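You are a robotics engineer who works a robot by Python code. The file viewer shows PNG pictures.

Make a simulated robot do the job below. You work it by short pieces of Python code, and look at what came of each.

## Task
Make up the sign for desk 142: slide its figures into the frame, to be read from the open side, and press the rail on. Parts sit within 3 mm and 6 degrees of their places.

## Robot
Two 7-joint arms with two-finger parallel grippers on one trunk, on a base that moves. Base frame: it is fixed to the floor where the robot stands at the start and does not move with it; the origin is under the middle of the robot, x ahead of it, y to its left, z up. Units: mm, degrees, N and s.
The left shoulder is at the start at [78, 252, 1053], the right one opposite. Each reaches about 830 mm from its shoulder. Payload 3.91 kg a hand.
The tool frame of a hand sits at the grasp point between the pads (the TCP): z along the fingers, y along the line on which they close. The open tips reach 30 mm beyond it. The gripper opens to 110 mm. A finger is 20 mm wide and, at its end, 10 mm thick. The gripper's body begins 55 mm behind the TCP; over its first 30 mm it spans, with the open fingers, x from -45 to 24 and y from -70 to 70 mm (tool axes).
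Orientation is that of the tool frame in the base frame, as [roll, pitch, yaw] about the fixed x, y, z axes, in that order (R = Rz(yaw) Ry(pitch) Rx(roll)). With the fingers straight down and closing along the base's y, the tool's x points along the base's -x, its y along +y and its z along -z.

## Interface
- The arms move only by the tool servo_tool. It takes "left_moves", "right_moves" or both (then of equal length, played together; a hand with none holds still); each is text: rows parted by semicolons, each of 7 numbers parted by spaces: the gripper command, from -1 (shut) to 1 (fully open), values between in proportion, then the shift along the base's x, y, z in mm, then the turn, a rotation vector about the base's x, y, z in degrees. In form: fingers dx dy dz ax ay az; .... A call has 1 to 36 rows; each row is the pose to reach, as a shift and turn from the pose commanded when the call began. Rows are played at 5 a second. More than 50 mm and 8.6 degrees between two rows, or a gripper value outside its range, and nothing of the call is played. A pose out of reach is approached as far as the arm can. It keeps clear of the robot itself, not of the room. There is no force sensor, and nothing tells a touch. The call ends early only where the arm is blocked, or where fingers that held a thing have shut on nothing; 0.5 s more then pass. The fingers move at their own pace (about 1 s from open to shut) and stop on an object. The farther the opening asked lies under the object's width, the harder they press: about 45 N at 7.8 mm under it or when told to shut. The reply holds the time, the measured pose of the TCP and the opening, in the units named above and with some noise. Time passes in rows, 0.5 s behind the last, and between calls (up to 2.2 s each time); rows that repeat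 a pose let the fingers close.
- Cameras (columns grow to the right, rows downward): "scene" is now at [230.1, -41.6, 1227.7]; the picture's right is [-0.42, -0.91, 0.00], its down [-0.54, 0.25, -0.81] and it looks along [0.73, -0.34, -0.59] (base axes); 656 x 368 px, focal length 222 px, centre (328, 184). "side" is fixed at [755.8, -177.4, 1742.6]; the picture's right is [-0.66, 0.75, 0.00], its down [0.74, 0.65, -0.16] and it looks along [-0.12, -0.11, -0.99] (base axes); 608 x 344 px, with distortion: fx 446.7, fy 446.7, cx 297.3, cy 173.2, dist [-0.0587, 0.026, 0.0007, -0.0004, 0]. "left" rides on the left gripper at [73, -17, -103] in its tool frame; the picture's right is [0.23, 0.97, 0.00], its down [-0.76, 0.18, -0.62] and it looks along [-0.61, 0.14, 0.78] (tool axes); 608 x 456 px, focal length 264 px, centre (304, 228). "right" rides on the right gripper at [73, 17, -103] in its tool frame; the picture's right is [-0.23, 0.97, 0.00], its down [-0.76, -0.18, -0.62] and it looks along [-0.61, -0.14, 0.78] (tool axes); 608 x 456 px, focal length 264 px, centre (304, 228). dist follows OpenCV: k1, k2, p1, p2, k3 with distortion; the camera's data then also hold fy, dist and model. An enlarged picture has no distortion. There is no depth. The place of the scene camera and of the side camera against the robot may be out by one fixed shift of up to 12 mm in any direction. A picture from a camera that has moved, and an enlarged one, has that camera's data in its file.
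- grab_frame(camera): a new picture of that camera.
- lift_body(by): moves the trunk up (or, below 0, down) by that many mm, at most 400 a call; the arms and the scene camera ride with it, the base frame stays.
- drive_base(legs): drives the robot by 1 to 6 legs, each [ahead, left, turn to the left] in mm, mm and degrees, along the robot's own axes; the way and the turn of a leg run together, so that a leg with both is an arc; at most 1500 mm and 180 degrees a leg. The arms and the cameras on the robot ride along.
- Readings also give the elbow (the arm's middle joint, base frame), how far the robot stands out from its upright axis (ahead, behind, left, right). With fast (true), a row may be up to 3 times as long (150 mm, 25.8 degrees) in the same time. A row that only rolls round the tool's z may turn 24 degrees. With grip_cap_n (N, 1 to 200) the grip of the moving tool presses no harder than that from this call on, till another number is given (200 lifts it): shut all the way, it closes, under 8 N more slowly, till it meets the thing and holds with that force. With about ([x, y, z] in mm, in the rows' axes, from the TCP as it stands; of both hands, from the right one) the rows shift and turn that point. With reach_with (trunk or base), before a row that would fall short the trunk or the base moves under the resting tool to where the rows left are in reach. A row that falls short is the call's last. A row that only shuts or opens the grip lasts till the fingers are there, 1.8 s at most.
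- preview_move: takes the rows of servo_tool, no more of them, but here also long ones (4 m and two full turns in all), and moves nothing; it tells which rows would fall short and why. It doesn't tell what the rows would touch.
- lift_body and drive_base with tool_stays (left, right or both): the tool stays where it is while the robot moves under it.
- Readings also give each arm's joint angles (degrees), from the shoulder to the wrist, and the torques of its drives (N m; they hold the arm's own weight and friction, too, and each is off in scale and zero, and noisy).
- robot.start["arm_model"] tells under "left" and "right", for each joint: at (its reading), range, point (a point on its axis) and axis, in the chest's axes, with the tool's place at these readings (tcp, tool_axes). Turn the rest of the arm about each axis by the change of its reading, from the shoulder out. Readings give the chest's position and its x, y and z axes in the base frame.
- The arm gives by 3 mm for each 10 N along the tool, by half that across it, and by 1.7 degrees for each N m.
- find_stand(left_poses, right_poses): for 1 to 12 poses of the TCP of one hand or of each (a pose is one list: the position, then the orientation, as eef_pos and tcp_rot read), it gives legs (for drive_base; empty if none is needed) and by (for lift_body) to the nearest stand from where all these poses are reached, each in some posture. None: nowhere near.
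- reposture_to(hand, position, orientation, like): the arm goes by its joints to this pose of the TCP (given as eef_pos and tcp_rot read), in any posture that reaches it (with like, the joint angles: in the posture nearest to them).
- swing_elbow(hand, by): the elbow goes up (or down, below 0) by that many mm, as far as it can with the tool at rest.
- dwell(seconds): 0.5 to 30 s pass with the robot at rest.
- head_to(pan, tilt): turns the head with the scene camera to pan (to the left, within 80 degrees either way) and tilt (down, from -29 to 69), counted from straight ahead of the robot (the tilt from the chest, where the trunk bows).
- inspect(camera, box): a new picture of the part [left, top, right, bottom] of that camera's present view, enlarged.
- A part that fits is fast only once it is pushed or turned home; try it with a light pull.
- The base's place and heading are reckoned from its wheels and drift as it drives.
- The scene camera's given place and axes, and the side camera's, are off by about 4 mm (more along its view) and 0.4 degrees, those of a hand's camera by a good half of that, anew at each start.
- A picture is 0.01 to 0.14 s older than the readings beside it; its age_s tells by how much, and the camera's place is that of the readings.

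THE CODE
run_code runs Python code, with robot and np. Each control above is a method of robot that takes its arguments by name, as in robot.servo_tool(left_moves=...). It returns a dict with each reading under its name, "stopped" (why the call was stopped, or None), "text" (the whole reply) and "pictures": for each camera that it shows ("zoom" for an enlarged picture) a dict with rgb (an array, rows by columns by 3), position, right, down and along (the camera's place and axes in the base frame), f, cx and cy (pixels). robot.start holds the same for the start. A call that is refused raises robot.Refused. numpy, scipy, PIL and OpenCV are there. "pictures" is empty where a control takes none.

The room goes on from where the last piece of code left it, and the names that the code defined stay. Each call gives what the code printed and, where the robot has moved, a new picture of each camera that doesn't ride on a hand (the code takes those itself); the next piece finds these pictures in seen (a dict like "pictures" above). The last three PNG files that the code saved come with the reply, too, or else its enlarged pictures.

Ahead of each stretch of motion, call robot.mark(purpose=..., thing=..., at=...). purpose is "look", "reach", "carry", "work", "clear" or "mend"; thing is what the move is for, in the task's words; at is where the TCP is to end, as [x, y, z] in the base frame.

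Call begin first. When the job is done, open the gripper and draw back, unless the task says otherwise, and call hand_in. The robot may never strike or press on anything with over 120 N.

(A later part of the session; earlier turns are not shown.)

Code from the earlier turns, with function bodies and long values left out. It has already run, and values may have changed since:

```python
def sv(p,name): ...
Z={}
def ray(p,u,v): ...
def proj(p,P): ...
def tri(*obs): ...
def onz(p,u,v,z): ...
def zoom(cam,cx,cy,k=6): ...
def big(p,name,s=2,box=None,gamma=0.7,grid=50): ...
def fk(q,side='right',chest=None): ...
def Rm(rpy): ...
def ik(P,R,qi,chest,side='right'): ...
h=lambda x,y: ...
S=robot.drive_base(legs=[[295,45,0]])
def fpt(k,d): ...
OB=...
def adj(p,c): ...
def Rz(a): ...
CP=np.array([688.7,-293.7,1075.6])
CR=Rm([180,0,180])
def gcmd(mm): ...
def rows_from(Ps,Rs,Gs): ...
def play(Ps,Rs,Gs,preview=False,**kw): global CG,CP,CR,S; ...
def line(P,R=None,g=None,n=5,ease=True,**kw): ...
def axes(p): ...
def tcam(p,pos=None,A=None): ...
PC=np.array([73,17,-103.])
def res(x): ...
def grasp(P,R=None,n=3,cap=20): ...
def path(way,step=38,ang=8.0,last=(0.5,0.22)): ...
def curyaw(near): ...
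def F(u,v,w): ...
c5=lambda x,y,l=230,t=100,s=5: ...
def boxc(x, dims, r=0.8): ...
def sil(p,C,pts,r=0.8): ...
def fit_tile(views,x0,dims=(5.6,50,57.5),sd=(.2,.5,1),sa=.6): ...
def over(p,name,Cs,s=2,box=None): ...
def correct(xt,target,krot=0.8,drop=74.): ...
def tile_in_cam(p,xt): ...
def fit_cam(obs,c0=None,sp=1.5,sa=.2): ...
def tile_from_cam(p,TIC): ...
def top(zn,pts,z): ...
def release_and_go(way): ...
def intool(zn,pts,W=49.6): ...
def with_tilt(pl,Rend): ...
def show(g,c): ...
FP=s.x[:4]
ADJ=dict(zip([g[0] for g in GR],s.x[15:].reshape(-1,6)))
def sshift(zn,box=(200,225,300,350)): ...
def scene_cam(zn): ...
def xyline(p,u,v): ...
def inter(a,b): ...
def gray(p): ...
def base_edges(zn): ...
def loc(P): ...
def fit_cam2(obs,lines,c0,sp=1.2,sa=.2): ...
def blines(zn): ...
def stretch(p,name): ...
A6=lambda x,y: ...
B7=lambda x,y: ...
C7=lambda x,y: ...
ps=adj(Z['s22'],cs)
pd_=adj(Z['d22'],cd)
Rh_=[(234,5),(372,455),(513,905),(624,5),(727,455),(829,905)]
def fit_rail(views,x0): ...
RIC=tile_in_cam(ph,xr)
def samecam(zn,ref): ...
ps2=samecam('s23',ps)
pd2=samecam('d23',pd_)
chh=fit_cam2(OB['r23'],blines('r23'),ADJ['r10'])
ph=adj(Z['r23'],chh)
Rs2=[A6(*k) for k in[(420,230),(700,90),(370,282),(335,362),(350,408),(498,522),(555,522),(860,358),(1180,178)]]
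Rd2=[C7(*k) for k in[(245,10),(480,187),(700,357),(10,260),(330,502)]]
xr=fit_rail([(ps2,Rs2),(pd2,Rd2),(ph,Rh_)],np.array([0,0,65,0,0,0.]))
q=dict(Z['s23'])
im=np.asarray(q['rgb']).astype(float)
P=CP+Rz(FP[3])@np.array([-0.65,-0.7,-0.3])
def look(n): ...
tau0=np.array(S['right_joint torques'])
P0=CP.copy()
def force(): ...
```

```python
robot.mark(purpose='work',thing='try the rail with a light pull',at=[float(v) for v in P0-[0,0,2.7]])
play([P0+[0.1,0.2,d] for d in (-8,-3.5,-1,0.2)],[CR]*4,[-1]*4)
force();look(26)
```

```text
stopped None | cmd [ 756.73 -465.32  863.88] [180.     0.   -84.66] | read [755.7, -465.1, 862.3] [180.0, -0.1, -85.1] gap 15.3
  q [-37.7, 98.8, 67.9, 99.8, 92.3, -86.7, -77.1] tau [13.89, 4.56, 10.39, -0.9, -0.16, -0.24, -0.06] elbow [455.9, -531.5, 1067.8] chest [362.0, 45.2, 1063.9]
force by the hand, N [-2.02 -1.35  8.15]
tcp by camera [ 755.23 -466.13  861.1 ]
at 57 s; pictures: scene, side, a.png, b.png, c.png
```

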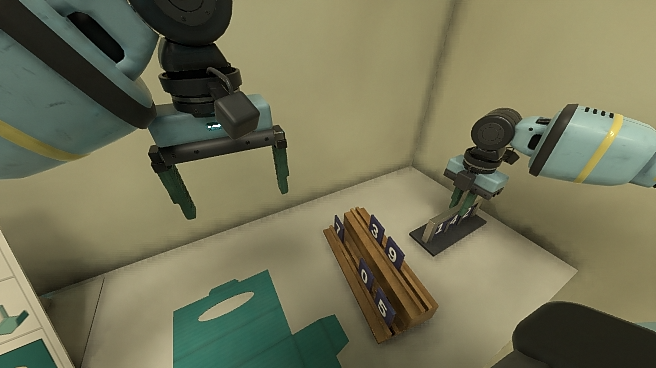

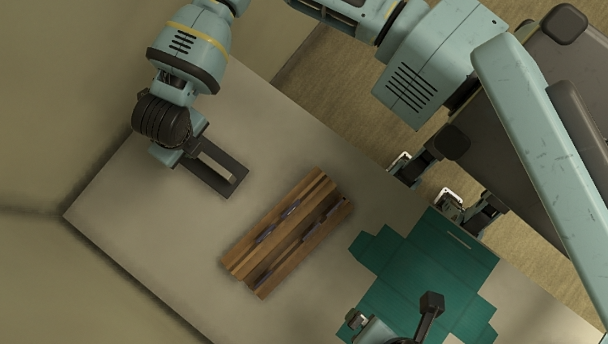

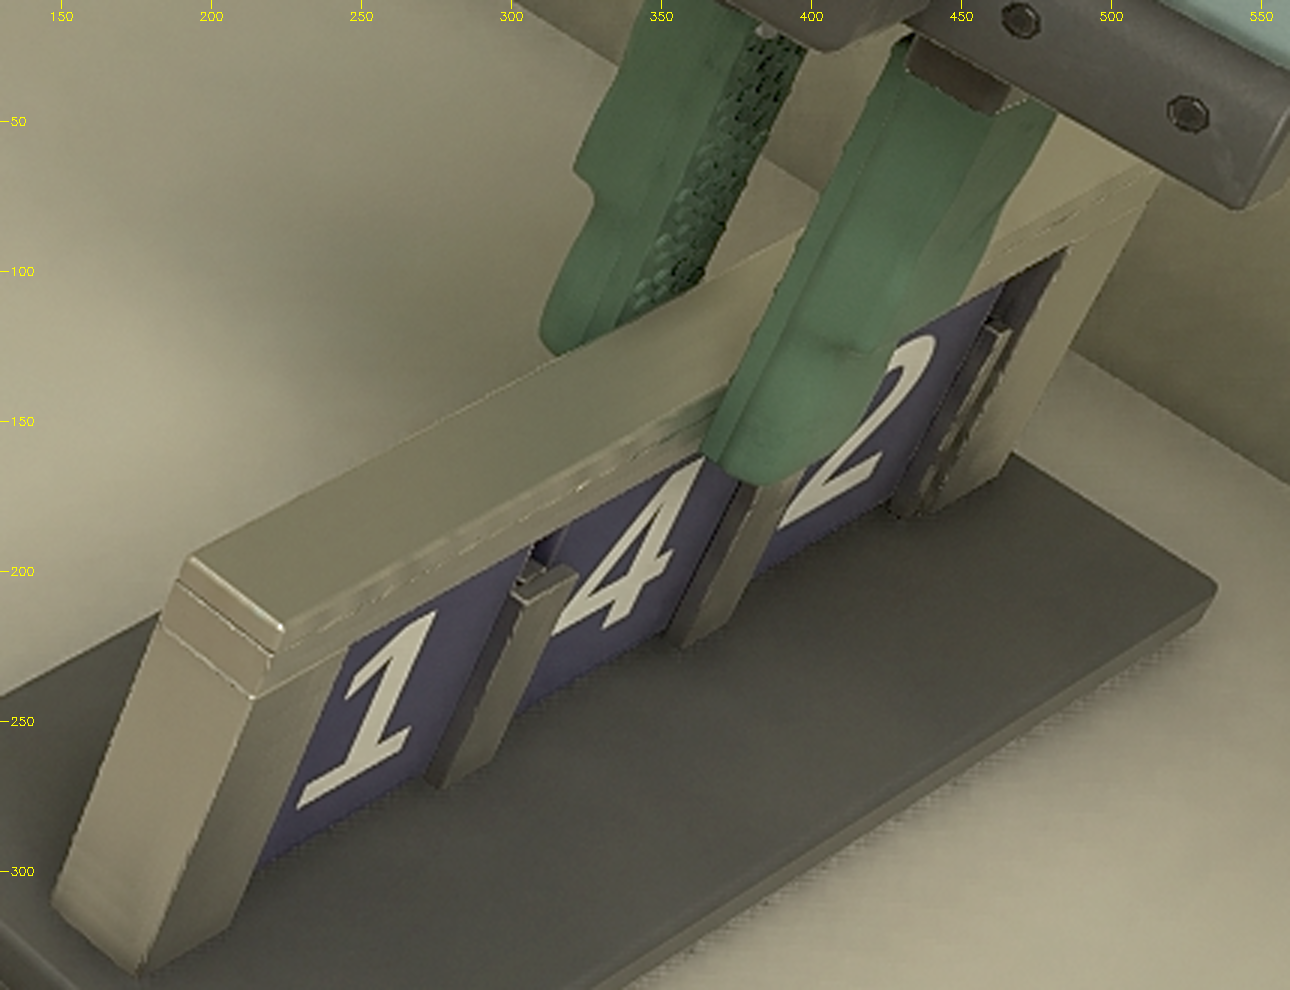

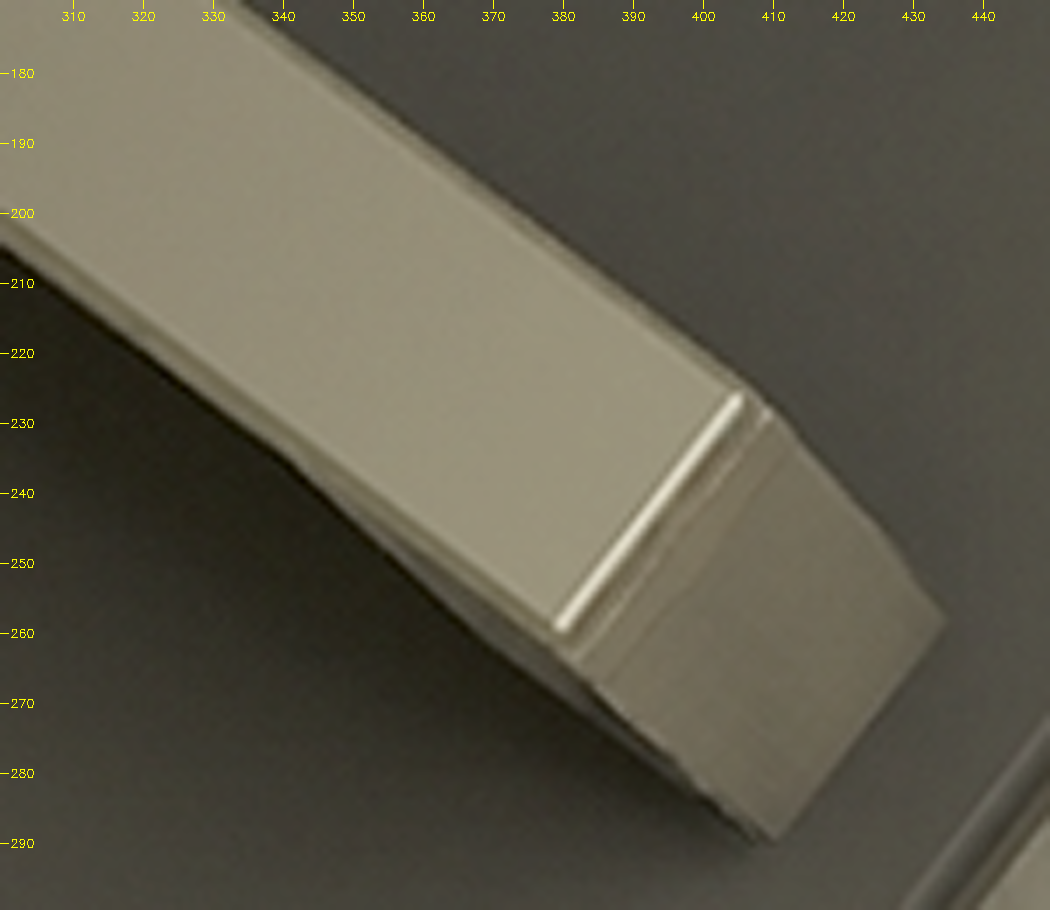

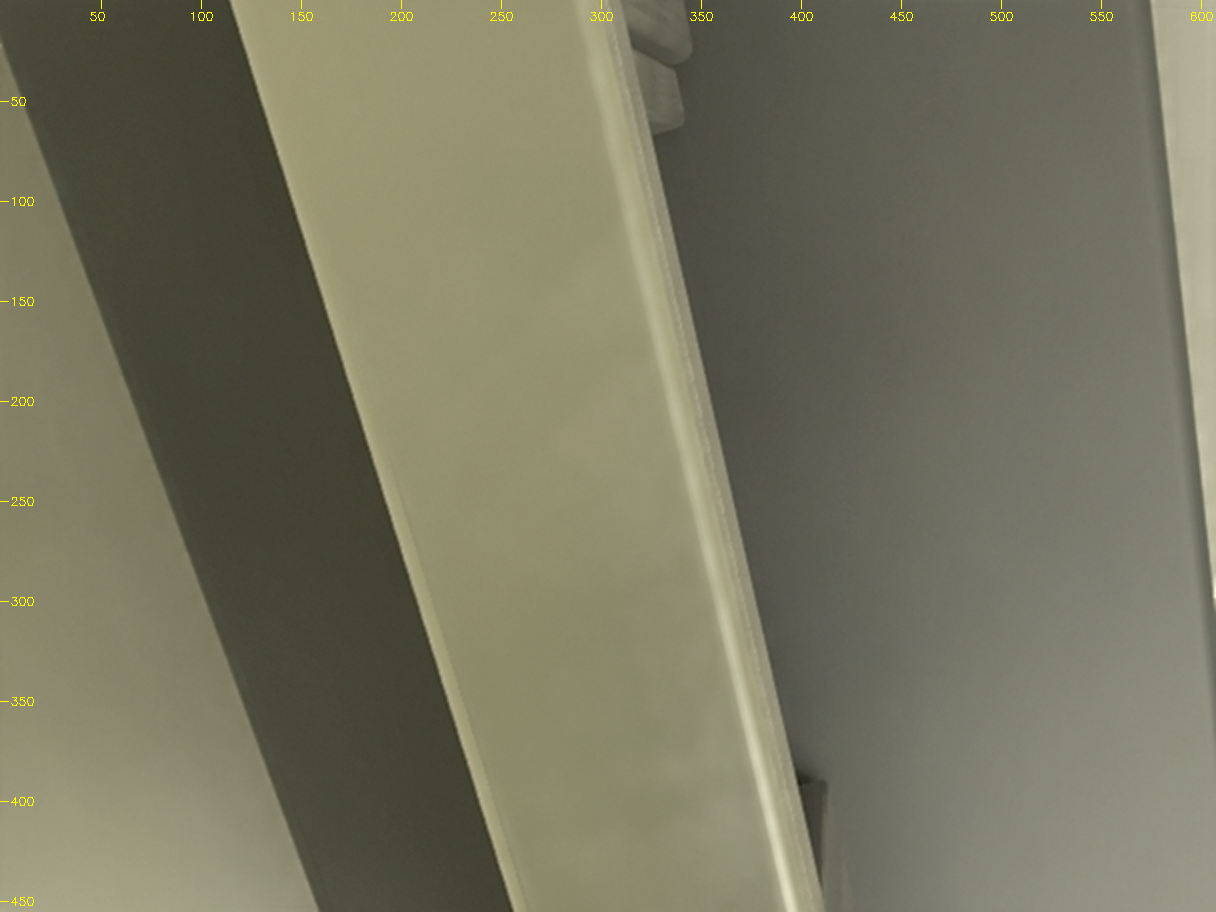

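```python
E=[700,-440,975]
pl=release_and_go([([CP[0],CP[1],925],curyaw(270),gcmd(45)),(E,curyaw(270),1.0)])
play(*pl,preview=True)
robot.mark(purpose='clear',thing='rail',at=E)
play(*pl)
Z['sE']=zoom('scene',452,218,6);big(Z['sE'],'a.png')
Z['dE']=zoom('side',240,200,1.7);big(Z['dE'],'b.png')
RE=robot.grab_frame(camera='right')['pictures']['right'];Z['rE']=zoom('right',*proj(RE,F(0,0,35)),2);big(Z['rE'],'c.png');
```

```text
every row is in reach
stopped None | cmd [ 700. -440.  975.] [180.     0.   -84.66] | read [699.2, -441.1, 975.1] [-179.9, 0.0, -85.1] gap 109.9
  q [-22.7, 93.3, 74.2, 110.8, 98.6, -106.6, -70.0] tau [7.77, 7.48, 7.26, -1.4, 0.05, 0.05, -0.12] elbow [420.0, -537.9, 1074.0] chest [361.7, 45.5, 1064.0]
at 60 s; pictures: scene, side, a.png, b.png, c.png
```

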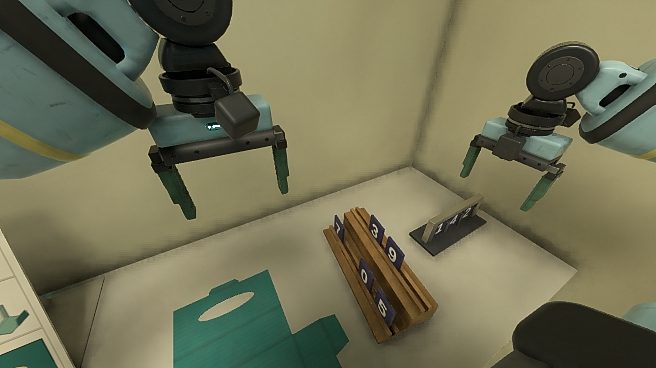

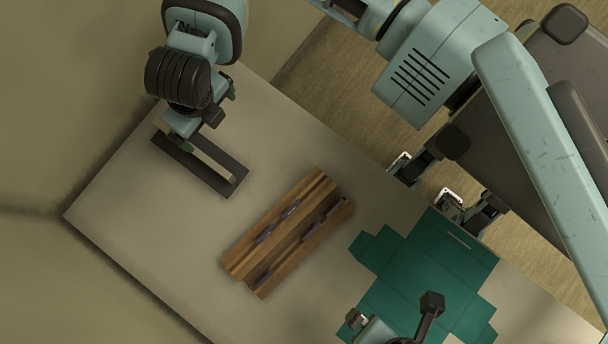

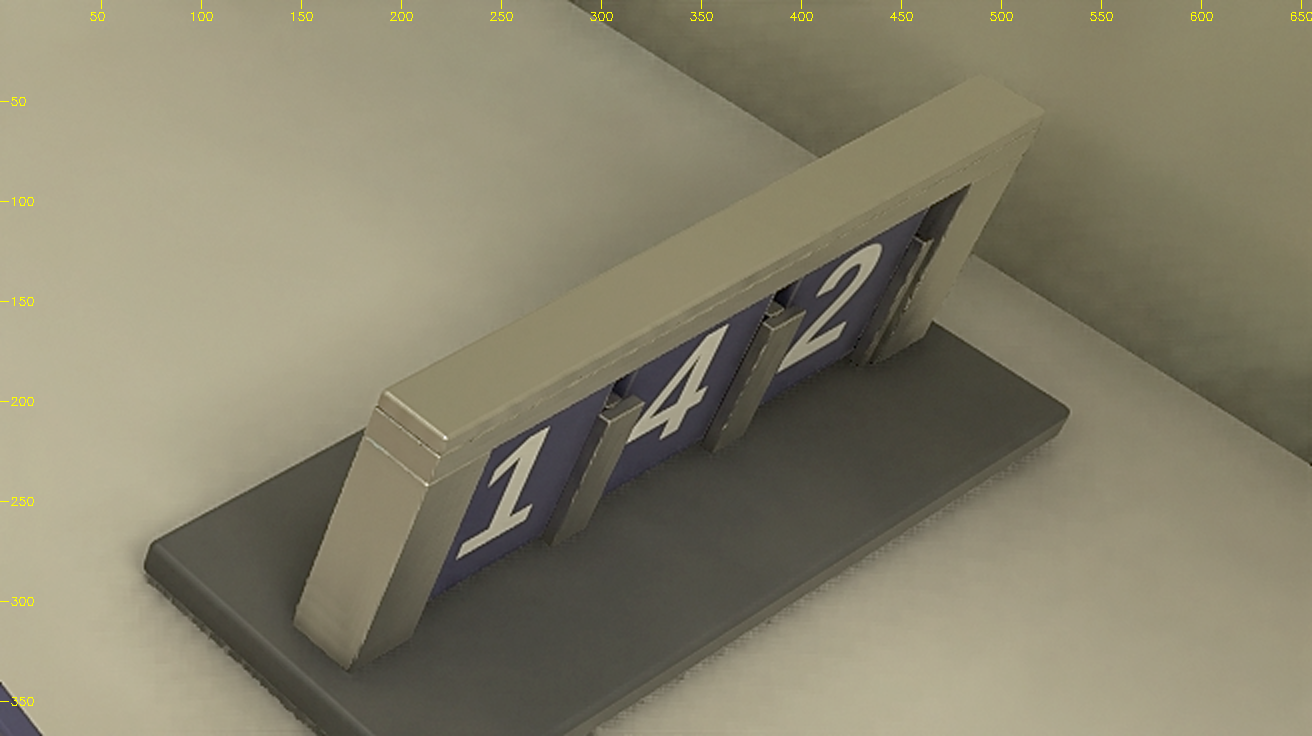

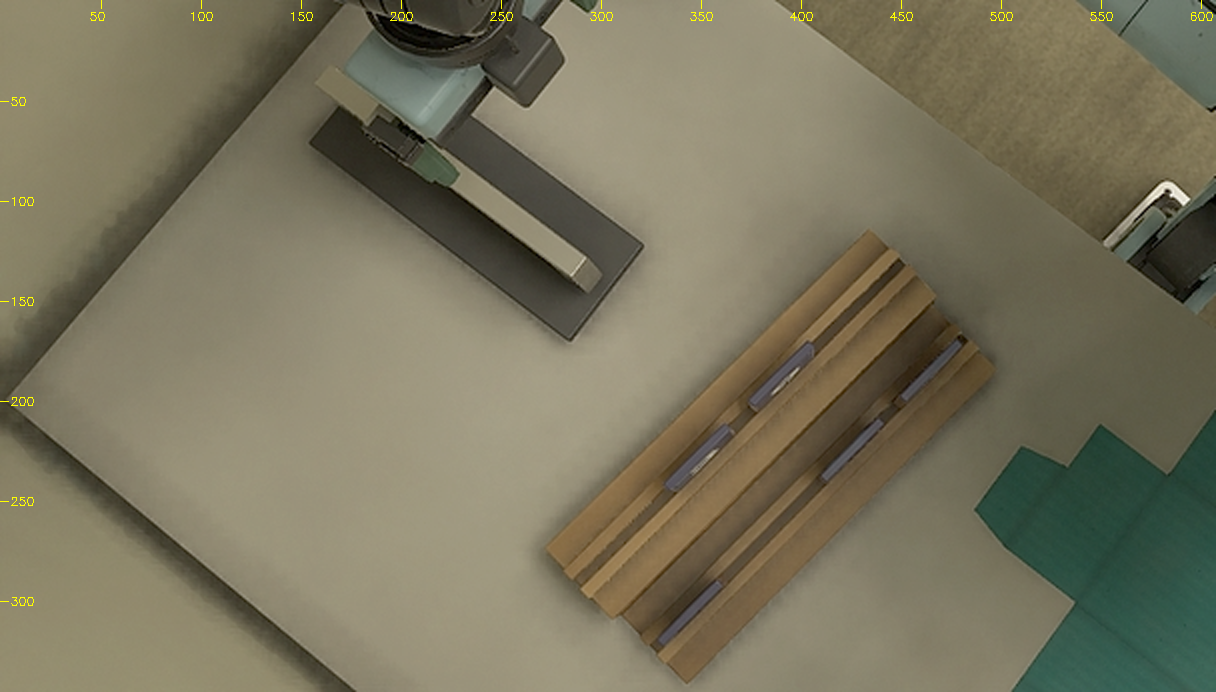

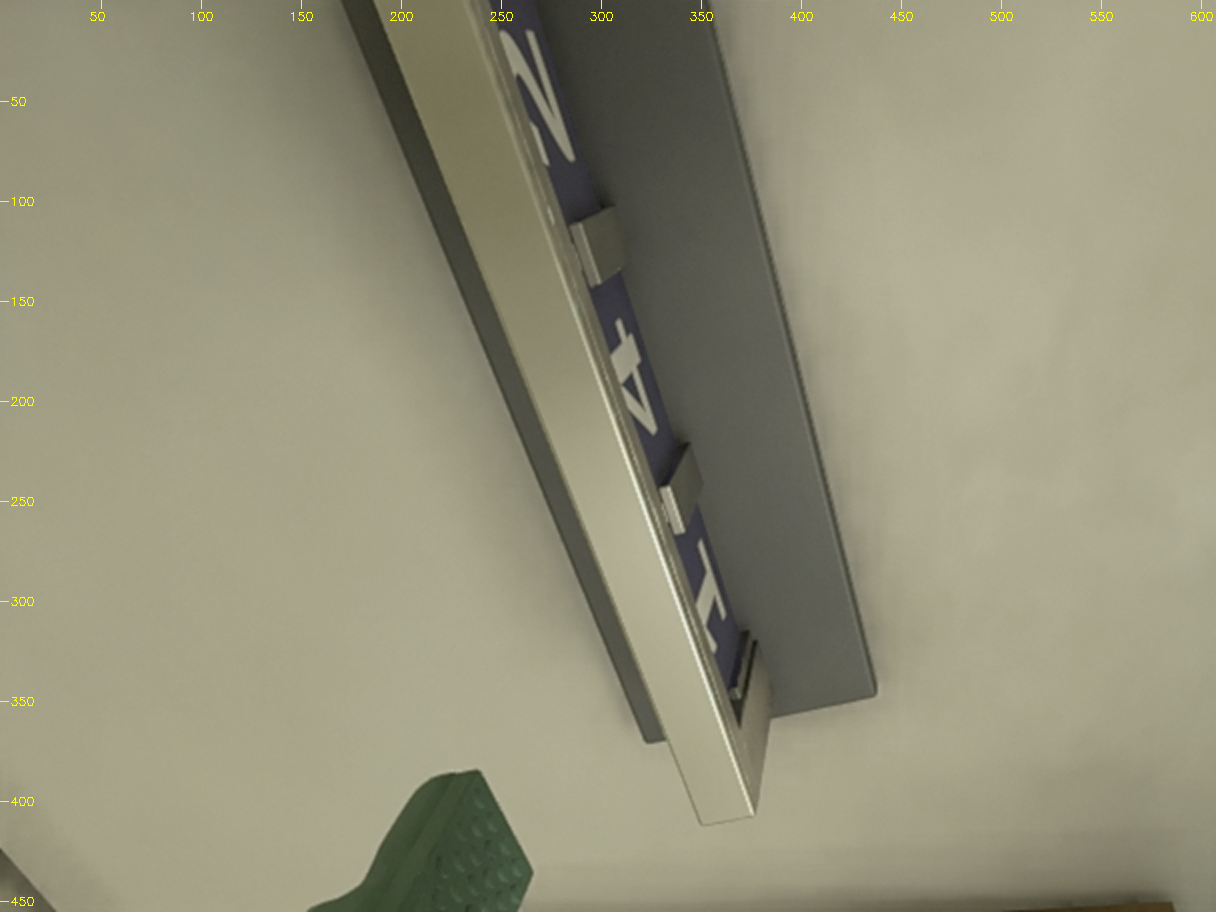

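Request:
hand_in()

```text
Handed in.
```

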